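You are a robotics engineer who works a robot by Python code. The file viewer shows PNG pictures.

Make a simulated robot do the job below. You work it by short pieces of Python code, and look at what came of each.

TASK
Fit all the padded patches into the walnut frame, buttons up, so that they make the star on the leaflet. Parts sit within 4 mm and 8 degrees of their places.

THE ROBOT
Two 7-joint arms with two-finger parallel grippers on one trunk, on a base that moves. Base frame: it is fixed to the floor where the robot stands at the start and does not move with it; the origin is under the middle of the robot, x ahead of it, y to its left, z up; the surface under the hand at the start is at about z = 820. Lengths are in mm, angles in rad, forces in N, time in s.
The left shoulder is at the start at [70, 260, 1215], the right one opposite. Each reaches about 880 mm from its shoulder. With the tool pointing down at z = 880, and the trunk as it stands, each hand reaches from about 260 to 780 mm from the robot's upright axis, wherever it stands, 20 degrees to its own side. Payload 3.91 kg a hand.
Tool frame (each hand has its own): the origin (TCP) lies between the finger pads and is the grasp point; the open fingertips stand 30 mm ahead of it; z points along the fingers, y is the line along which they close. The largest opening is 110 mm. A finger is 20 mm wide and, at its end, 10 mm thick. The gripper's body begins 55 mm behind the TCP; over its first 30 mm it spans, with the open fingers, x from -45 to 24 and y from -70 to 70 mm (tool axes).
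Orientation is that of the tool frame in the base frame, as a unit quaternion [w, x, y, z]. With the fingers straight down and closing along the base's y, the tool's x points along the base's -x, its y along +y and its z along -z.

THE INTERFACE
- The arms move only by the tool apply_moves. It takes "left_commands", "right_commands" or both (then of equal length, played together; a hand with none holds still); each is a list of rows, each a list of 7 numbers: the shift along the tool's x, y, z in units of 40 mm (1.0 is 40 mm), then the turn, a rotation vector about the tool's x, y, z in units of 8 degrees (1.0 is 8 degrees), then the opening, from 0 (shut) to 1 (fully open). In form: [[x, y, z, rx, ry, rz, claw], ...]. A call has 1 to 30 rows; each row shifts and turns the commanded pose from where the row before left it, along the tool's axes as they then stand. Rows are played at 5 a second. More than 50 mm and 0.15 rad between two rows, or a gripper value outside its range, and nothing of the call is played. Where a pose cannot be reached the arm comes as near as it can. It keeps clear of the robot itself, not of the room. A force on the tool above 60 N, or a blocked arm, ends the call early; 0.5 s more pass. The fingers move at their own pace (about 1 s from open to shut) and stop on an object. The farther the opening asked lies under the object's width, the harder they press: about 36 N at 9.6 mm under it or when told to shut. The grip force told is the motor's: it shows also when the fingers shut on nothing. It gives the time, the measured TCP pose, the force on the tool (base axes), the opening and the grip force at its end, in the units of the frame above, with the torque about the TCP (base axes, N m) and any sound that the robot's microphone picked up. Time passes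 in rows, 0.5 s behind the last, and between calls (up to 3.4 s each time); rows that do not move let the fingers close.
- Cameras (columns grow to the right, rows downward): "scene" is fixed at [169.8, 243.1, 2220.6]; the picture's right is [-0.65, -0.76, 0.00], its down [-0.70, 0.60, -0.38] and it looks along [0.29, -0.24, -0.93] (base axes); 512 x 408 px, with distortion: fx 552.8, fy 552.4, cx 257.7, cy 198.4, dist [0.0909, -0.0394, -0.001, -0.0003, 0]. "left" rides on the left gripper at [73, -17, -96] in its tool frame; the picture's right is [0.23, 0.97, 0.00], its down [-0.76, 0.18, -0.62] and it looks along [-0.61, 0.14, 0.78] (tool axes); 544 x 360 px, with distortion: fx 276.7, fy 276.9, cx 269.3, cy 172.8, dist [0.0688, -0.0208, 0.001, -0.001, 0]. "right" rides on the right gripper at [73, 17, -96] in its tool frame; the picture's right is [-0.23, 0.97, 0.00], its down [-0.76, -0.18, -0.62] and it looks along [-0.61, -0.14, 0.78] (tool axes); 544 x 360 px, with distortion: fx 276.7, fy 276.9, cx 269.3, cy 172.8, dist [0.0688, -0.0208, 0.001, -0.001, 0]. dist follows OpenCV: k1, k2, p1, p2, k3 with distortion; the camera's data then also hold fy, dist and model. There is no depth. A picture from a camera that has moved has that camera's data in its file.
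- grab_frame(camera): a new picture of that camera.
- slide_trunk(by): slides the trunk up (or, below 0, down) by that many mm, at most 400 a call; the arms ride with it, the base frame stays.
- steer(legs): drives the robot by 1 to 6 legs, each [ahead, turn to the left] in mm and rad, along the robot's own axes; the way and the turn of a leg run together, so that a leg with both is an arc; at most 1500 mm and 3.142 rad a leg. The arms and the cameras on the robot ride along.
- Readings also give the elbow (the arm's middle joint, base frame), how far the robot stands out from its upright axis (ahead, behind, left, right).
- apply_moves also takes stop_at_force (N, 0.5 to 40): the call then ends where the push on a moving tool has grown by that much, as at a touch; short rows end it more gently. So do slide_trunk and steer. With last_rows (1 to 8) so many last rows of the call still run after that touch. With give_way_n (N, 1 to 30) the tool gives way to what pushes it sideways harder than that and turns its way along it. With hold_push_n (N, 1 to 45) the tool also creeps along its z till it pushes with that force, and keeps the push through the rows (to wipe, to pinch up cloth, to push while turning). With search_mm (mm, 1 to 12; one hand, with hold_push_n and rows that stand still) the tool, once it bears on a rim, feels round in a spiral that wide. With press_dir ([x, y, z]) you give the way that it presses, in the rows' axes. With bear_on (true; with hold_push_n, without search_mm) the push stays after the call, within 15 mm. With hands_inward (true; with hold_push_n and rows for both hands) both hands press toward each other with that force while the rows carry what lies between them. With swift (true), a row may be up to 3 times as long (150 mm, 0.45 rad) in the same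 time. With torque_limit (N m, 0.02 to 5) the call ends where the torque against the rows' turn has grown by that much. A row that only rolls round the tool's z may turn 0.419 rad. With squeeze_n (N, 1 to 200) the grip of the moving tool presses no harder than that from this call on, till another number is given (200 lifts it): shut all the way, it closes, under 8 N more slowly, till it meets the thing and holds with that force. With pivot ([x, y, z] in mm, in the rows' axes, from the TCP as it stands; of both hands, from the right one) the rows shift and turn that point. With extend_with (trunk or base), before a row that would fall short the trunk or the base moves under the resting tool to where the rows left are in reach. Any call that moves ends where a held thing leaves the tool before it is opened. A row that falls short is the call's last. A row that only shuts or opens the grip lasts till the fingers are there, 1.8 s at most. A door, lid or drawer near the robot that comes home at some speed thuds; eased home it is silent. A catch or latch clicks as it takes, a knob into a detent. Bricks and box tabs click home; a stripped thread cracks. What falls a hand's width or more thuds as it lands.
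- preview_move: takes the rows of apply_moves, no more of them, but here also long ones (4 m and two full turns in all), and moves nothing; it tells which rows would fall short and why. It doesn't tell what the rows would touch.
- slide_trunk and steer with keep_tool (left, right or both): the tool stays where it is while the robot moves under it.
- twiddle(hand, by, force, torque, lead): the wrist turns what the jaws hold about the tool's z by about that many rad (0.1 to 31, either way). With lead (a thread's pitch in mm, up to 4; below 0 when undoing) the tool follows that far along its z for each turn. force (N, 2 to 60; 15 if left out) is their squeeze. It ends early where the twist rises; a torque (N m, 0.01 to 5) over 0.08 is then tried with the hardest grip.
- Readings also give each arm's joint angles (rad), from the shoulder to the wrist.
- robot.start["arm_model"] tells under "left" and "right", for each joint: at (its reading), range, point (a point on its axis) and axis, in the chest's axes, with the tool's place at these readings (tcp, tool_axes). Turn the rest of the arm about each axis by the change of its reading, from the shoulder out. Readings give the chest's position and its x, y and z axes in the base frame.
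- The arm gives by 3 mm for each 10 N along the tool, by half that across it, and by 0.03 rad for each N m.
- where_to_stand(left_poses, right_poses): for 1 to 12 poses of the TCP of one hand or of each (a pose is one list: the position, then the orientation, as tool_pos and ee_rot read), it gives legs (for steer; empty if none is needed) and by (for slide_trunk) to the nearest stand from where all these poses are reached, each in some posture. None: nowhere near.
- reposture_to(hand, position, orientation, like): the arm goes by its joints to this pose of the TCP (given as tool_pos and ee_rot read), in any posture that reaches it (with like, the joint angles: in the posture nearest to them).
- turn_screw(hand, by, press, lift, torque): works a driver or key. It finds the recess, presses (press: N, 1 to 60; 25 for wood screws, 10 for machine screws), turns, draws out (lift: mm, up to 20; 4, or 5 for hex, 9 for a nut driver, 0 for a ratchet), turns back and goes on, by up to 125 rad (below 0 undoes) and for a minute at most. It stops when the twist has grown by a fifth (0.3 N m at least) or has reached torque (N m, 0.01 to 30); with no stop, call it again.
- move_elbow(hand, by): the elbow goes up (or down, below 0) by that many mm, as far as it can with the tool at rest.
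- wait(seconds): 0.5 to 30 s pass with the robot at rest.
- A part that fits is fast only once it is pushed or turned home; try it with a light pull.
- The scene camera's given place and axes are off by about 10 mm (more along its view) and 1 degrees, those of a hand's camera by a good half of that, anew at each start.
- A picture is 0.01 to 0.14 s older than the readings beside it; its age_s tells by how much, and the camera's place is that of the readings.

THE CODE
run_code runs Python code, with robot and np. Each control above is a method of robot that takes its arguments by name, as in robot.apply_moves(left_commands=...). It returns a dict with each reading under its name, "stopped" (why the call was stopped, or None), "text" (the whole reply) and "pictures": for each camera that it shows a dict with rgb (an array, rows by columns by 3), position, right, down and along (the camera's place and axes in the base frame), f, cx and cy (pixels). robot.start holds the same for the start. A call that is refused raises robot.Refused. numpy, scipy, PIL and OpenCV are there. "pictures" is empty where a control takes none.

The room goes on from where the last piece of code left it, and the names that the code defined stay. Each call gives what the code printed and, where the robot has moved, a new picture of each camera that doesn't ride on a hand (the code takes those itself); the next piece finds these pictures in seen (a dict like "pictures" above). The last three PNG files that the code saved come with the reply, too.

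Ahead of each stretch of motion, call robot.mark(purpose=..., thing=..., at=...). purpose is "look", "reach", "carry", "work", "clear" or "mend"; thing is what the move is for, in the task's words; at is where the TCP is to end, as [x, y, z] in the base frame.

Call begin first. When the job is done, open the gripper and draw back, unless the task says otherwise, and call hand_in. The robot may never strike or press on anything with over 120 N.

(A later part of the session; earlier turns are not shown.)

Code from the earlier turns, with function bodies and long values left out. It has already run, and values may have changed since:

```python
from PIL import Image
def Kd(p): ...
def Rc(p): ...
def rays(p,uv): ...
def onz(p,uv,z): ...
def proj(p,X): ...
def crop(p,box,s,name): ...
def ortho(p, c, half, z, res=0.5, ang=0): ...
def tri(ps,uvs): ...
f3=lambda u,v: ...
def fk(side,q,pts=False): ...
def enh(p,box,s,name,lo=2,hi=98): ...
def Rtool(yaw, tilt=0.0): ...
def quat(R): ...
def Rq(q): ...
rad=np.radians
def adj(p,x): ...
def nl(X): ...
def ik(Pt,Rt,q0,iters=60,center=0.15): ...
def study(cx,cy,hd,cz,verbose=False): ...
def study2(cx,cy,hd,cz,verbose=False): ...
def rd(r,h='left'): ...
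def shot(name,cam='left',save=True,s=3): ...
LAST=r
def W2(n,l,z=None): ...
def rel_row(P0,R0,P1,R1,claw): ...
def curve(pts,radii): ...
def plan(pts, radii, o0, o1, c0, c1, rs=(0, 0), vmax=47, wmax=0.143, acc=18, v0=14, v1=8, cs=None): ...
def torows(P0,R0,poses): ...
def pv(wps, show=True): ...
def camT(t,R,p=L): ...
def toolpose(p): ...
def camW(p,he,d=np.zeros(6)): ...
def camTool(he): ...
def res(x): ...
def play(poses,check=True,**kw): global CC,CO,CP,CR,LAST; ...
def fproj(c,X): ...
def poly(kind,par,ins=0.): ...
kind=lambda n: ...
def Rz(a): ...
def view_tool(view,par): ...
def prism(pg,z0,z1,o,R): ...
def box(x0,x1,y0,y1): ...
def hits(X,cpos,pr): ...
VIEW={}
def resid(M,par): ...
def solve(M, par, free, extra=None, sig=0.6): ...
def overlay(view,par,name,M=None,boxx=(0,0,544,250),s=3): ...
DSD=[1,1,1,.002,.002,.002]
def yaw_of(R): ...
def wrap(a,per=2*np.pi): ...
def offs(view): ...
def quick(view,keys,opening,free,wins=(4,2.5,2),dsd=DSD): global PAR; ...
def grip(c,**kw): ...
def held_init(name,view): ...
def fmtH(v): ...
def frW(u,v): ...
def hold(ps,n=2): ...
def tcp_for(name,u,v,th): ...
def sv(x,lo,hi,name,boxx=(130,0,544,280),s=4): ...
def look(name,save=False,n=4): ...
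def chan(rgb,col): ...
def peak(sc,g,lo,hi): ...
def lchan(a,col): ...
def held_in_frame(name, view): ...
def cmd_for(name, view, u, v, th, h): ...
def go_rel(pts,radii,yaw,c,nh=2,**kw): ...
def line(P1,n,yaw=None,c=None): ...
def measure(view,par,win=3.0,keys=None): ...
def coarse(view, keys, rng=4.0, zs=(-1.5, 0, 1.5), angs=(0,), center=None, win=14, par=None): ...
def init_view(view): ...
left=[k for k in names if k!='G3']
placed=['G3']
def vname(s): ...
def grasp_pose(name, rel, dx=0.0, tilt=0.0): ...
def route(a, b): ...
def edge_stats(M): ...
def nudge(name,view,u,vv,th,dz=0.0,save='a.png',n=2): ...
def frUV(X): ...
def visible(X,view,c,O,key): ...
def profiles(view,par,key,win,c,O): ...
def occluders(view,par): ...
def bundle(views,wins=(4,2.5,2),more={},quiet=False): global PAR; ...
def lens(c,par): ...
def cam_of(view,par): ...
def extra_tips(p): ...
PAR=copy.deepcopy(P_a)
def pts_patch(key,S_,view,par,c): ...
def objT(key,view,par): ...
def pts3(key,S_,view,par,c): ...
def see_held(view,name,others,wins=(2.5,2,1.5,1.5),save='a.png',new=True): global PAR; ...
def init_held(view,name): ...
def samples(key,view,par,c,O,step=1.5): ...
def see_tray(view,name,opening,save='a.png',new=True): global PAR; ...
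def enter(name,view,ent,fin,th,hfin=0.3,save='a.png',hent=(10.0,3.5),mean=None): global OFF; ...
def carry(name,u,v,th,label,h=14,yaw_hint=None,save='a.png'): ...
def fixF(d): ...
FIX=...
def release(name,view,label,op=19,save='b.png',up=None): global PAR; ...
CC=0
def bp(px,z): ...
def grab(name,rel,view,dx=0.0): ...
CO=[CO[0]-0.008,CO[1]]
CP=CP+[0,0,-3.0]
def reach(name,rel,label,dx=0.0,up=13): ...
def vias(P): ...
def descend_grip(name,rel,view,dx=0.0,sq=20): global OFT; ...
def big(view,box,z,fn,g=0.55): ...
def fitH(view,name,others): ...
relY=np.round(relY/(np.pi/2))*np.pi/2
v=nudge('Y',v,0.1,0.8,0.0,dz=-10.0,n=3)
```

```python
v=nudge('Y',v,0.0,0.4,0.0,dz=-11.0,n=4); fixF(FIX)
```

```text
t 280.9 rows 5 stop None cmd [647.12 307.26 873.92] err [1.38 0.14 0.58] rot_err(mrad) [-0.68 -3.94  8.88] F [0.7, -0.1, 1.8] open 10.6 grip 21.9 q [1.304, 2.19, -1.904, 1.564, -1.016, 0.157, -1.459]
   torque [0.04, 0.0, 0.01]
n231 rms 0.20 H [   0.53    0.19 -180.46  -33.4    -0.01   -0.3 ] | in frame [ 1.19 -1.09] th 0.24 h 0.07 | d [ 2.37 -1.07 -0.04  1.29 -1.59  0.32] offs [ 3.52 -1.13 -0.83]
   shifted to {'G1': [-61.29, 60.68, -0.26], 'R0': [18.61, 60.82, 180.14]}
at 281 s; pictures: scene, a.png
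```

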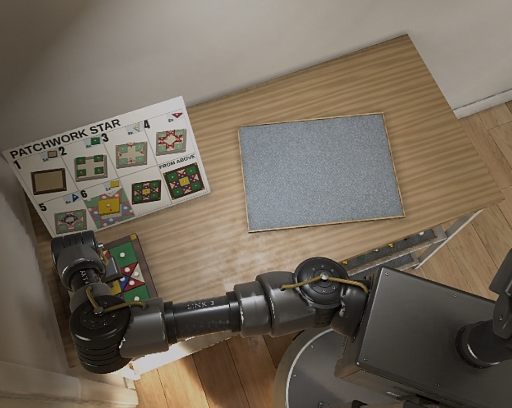

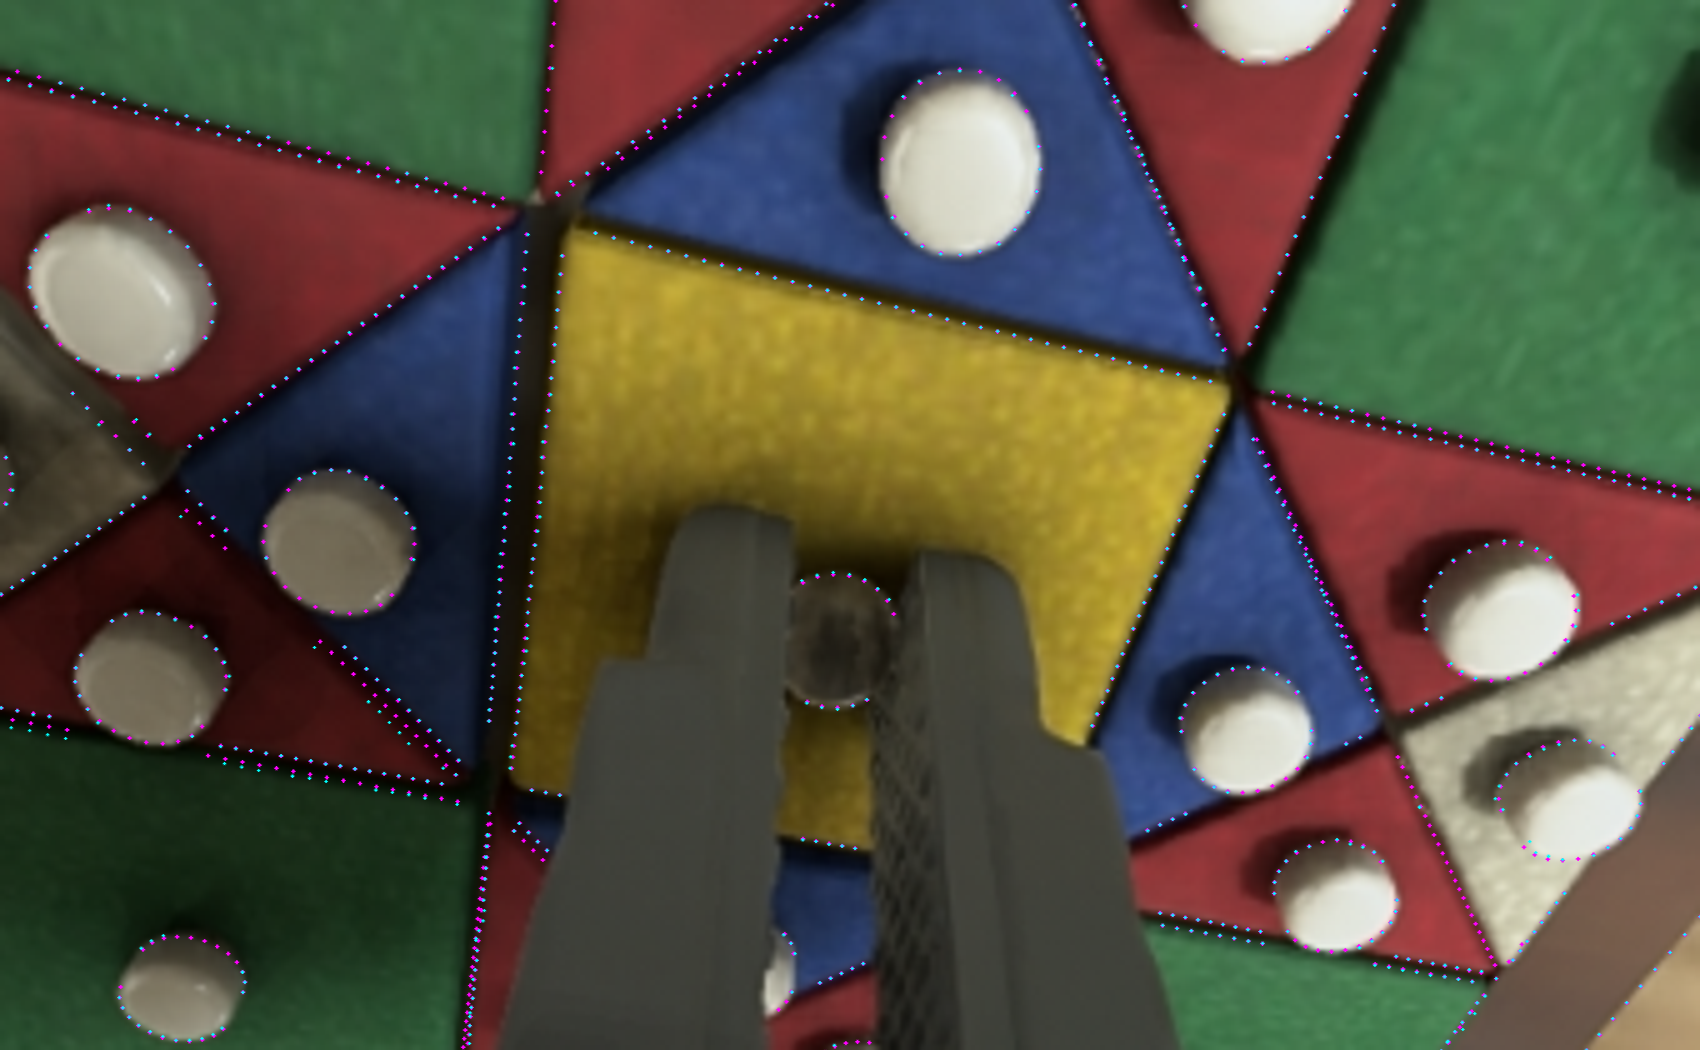

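```python
v=release('Y',v,'yellow patch',op=20,save=None)
Pend=np.r_[frW(50,-45),1012.0]
robot.mark(purpose='clear',thing='yellow patch',at=[float(x) for x in Pend])
ps=hold(plan([CP,CP+[0,0,60],Pend],[40],CO,CO,CC,1.0,v0=8,cs=(25,25.1)),1)
r=play(ps)
p=look('fin',n=12); Image.fromarray(p['rgb']).resize((1632,1080),Image.BICUBIC).save('a.png')
```

```text
t 281.7 rows 1 stop None cmd [647.12 307.26 873.92] err [0.98 0.14 0.28] rot_err(mrad) [-0.34 -1.97  8.88] F [-0.6, 0.0, 3.1] open 20.5 grip 0.1 q [1.304, 2.19, -1.906, 1.564, -1.016, 0.157, -1.459]
r232 rms 0.20 top in hand z -33.22 {'G3': [-60.51, -60.18, 0.0], 'G2': [60.45, -60.8, -0.03], 'G1': [-61.33, 60.69, -0.23], 'G0': [60.63, 60.6, 0.13], 'C1': [-78.42, 1.2, -0.02], 'C2': [-1.05, 78.41, -89.95], 'C3': [0.16, -78.22, 89.8], 'R0': [18.61, 60.83, 180.07], 'R6': [-18.38, 61.39, 0.72], 'R3': [59.96, 18.76, -90.02], 'R2': [61.14, -18.04, 90.12], 'R4': [-60.65, -18.51, 90.19], 'R7': [-17.52, -61.15, -0.13], 'R1': [18.3, -60.06, 180.03], 'B1': [43.92, -0.8, 0.18], 'B2': [0.65, -43.12, -90.05], 'B3': [0.62, 44.3, 90.68], 'B0': [-43.68, -0.54, 180.34], 'Y': [1.15, -1.28, 0.31]}
t 283.6 rows 7 stop None cmd [ 681.39  248.37 1012.  ] err [0.11 1.03 0.9 ] rot_err(mrad) [-1.02 -5.91  4.93] F [0.2, 0.1, 0.5] open 110.1 grip 0.1 q [0.916, 2.217, -1.356, 1.663, -1.201, 0.34, -1.299]
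at 284 s; pictures: scene, a.png
```

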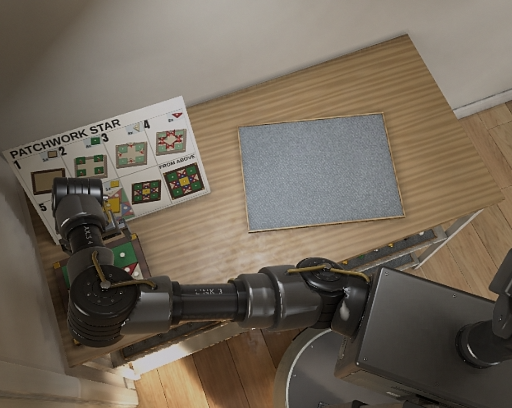

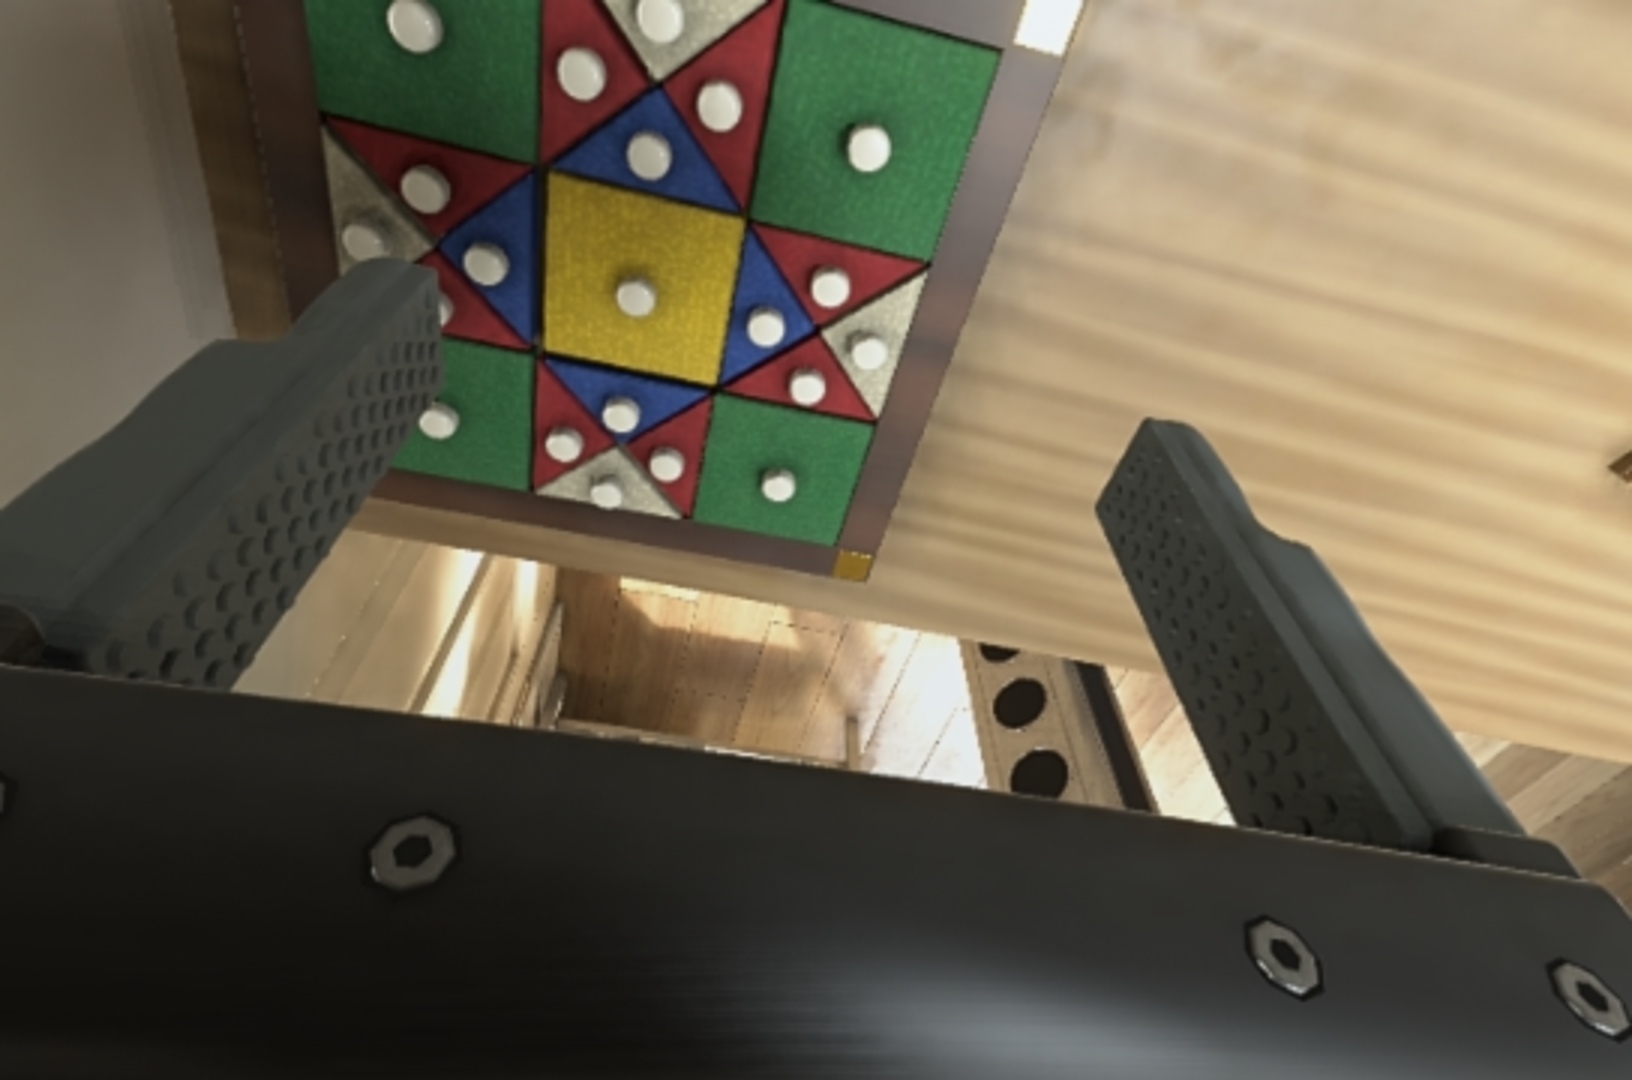

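```python
keys=['fr','cap']+['F:'+k for k in placed]; VIEW['fin']=dict(keys=keys,open=110); PAR['d:fin']=np.zeros(6)
G,sc=coarse('fin',keys,rng=5.0); PAR['d:fin'][:3]=-G[:3]; P0={k:PAR[k].copy() for k in keys}
for win in (2.5,2,1.5):
    M=measure('fin',PAR,win); fr_={'d:fin':(0,DSD)}
    for m in M:
        if m[1][0]=='F': fr_[m[1]]=(P0[m[1]],[1,1,.02])
    PAR,SD,rms=solve(M,PAR,fr_)
a_,b_,c_=17.57,77.57,42.43
NOM={'G0':(60,60,0),'G1':(-60,60,0),'G2':(60,-60,0),'G3':(-60,-60,0),'C0':(b_,0,180),'C1':(-b_,0,0),'C2':(0,b_,-90),'C3':(0,-b_,90),
'R0':(a_,60,180),'R6':(-a_,60,0),'R3':(60,a_,-90),'R2':(60,-a_,90),'R5':(-60,a_,-90),'R4':(-60,-a_,90),'R7':(-a_,-60,0),'R1':(a_,-60,180),
'B1':(c_,0,0),'B2':(0,-c_,-90),'B3':(0,c_,90),'B0':(-c_,0,180),'Y':(0,0,0)}
print('rms',rms,len(placed),left)
for k,n in NOM.items():
    x=PAR['F:'+k]; print(k,'off %.1f mm  %.1f deg'%(np.hypot(x[0]-n[0],x[1]-n[1]),np.degrees(wrap(x[2]-rad(n[2])))),'pts',sum(len(m[2]) for m in M if m[1]=='F:'+k))
overlay('fin',PAR,'a.png',M,(60,0,380,210),5)
s=np.mean([robot.grab_frame(camera='scene')['pictures']['scene']['rgb'].astype(float) for i in range(8)],0)
Image.fromarray(s.astype(np.uint8)).crop((120,140,220,220)).resize((1200,960),Image.BICUBIC).save('b.png')
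s0=robot.start['pictures']['scene']['rgb']
Image.fromarray(np.hstack([s0,s.astype(np.uint8)])).resize((2048,816),Image.BICUBIC).save('c.png')
```

```text
rms 0.1963438911008448 21 []
G0 off 1.3 mm  0.2 deg pts 31
G1 off 1.5 mm  -0.5 deg pts 34
G2 off 1.1 mm  -0.2 deg pts 59
G3 off 1.0 mm  -0.1 deg pts 93
C0 off 0.4 mm  -0.1 deg pts 17
C1 off 2.2 mm  0.1 deg pts 26
C2 off 2.3 mm  -0.1 deg pts 24
C3 off 0.4 mm  -0.1 deg pts 34
R0 off 1.8 mm  0.3 deg pts 47
R6 off 2.8 mm  0.7 deg pts 18
R3 off 1.3 mm  -0.1 deg pts 41
R2 off 1.3 mm  0.1 deg pts 53
R5 off 1.3 mm  0.4 deg pts 50
R4 off 1.6 mm  -0.0 deg pts 45
R7 off 1.0 mm  0.1 deg pts 28
R1 off 1.1 mm  -0.2 deg pts 42
B1 off 1.5 mm  0.0 deg pts 15
B2 off 0.9 mm  -0.4 deg pts 37
B3 off 2.3 mm  0.9 deg pts 38
B0 off 1.2 mm  0.4 deg pts 57
Y off 1.5 mm  0.2 deg pts 77
at 284 s; pictures: a.png, b.png
```

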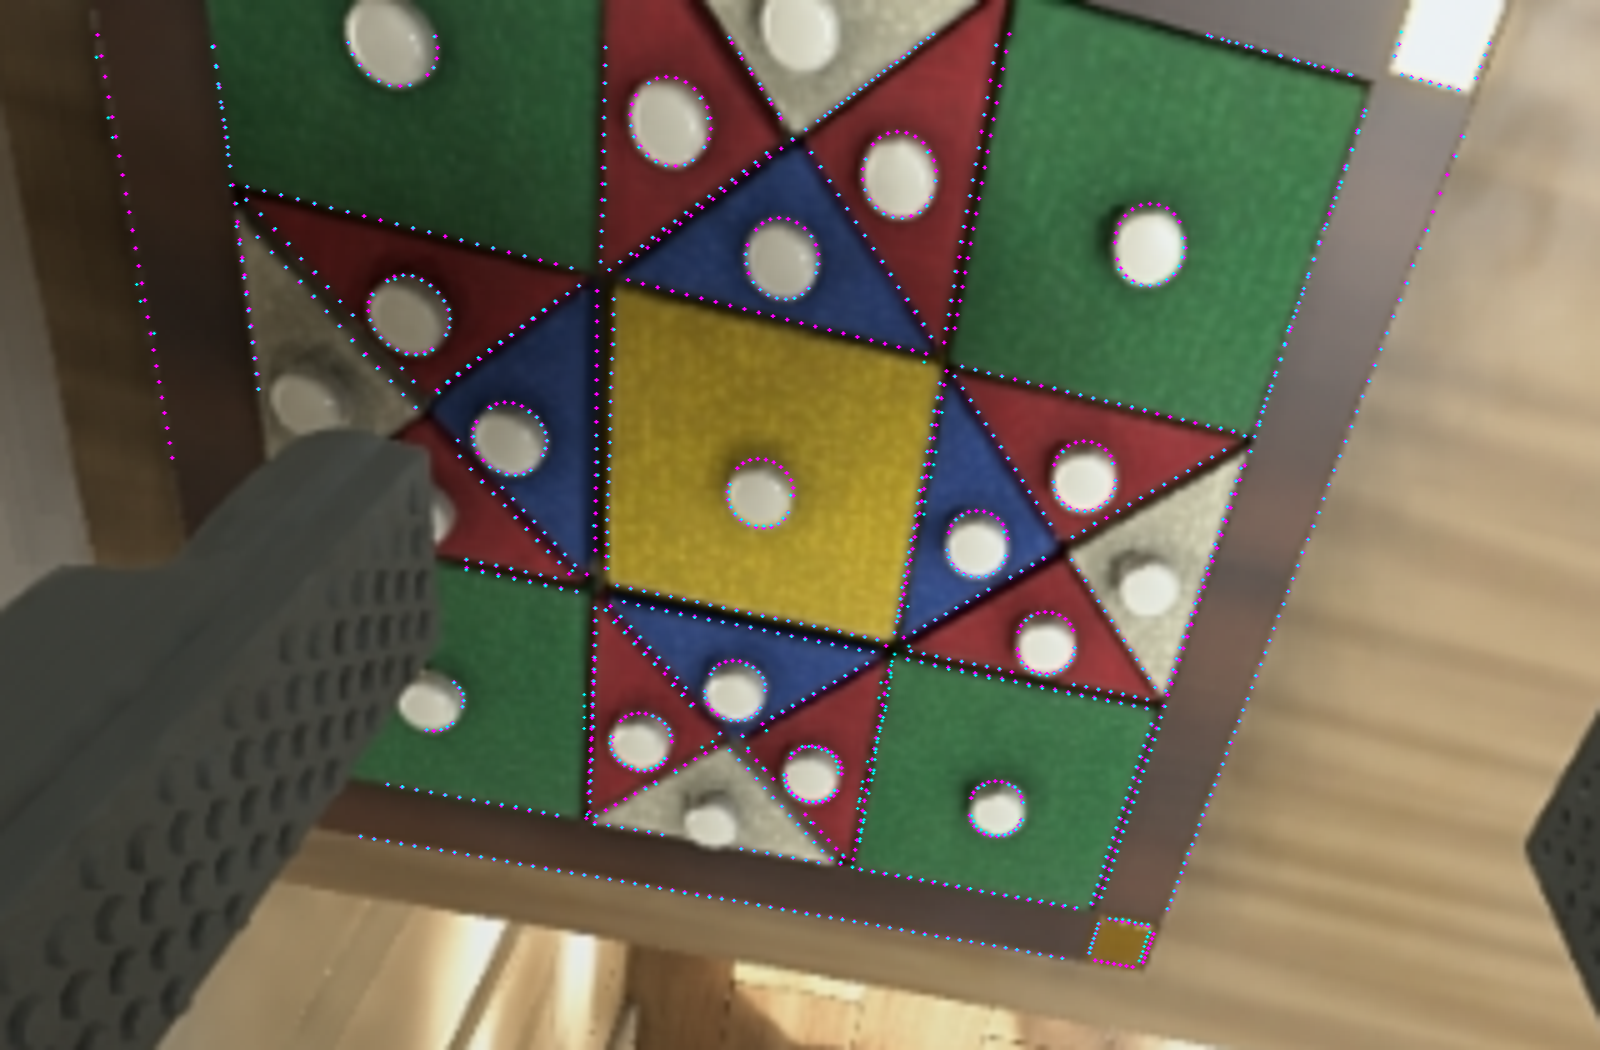

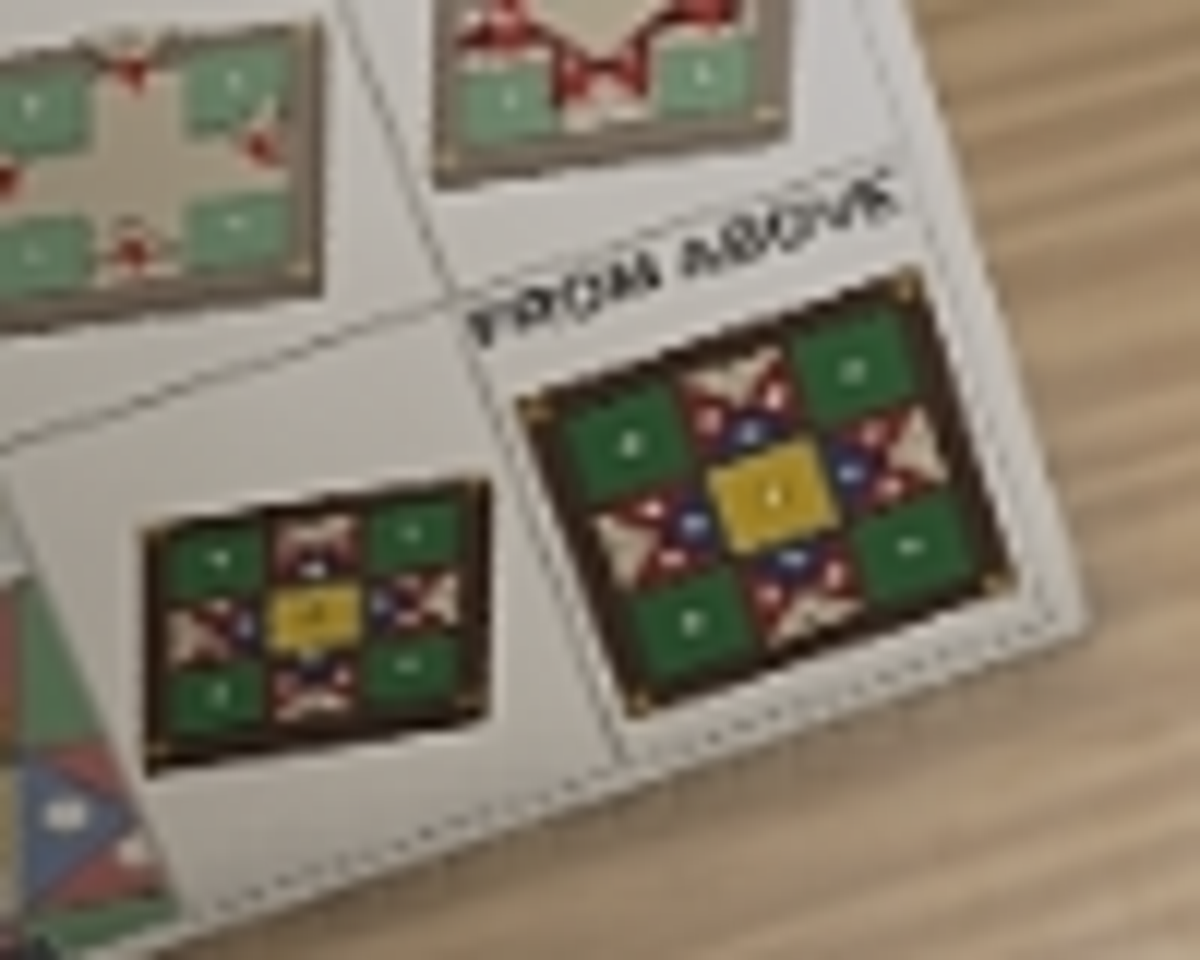

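```python
Image.fromarray(np.hstack([s0,s.astype(np.uint8)])).resize((1536,612),Image.BICUBIC).save('a.png')
Image.fromarray((np.abs(s-s0.astype(float))*3).clip(0,255).astype(np.uint8)).resize((1024,816),Image.BICUBIC).save('b.png')
print(PAR['d:fin'][:3],LAST['left_opening'],LAST['right_opening'],LAST['left_contact_force'])
```

```text
[ 2.23 -0.82 -0.  ] 110.1 110.0 [0.2, 0.1, 0.5]
at 284 s; pictures: a.png, b.png
```

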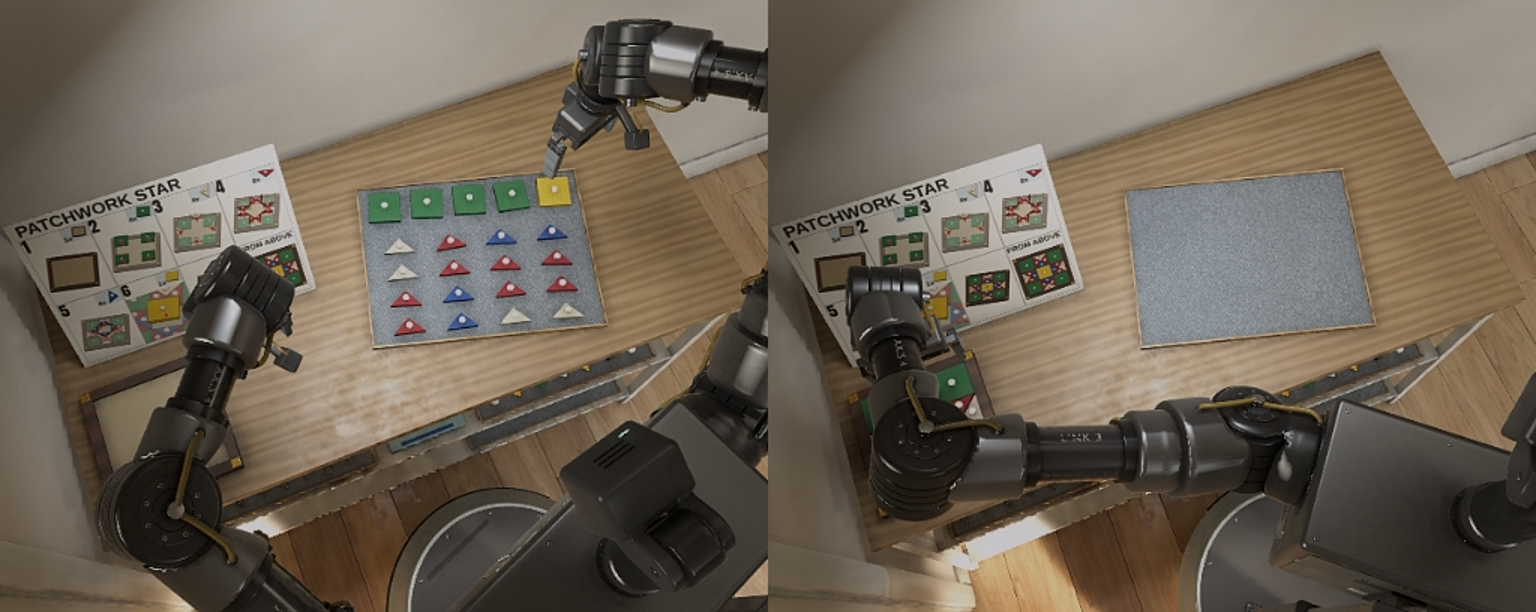

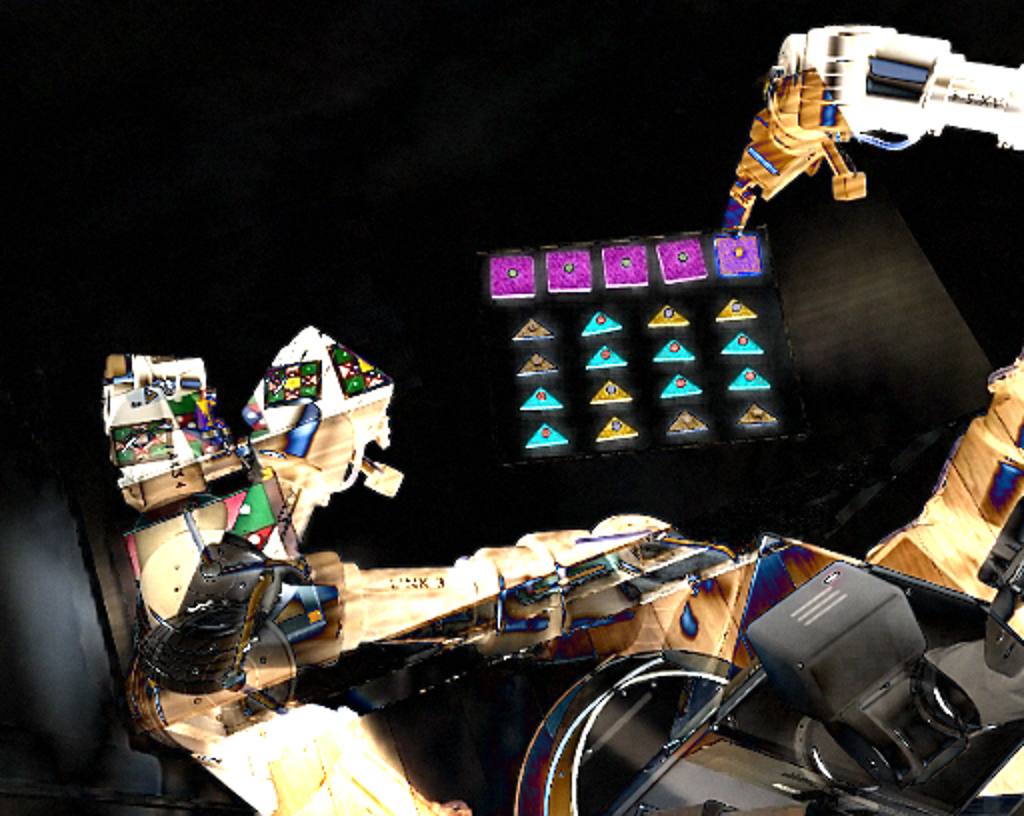

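Request:
hand_in()

```text
Handed in.
```

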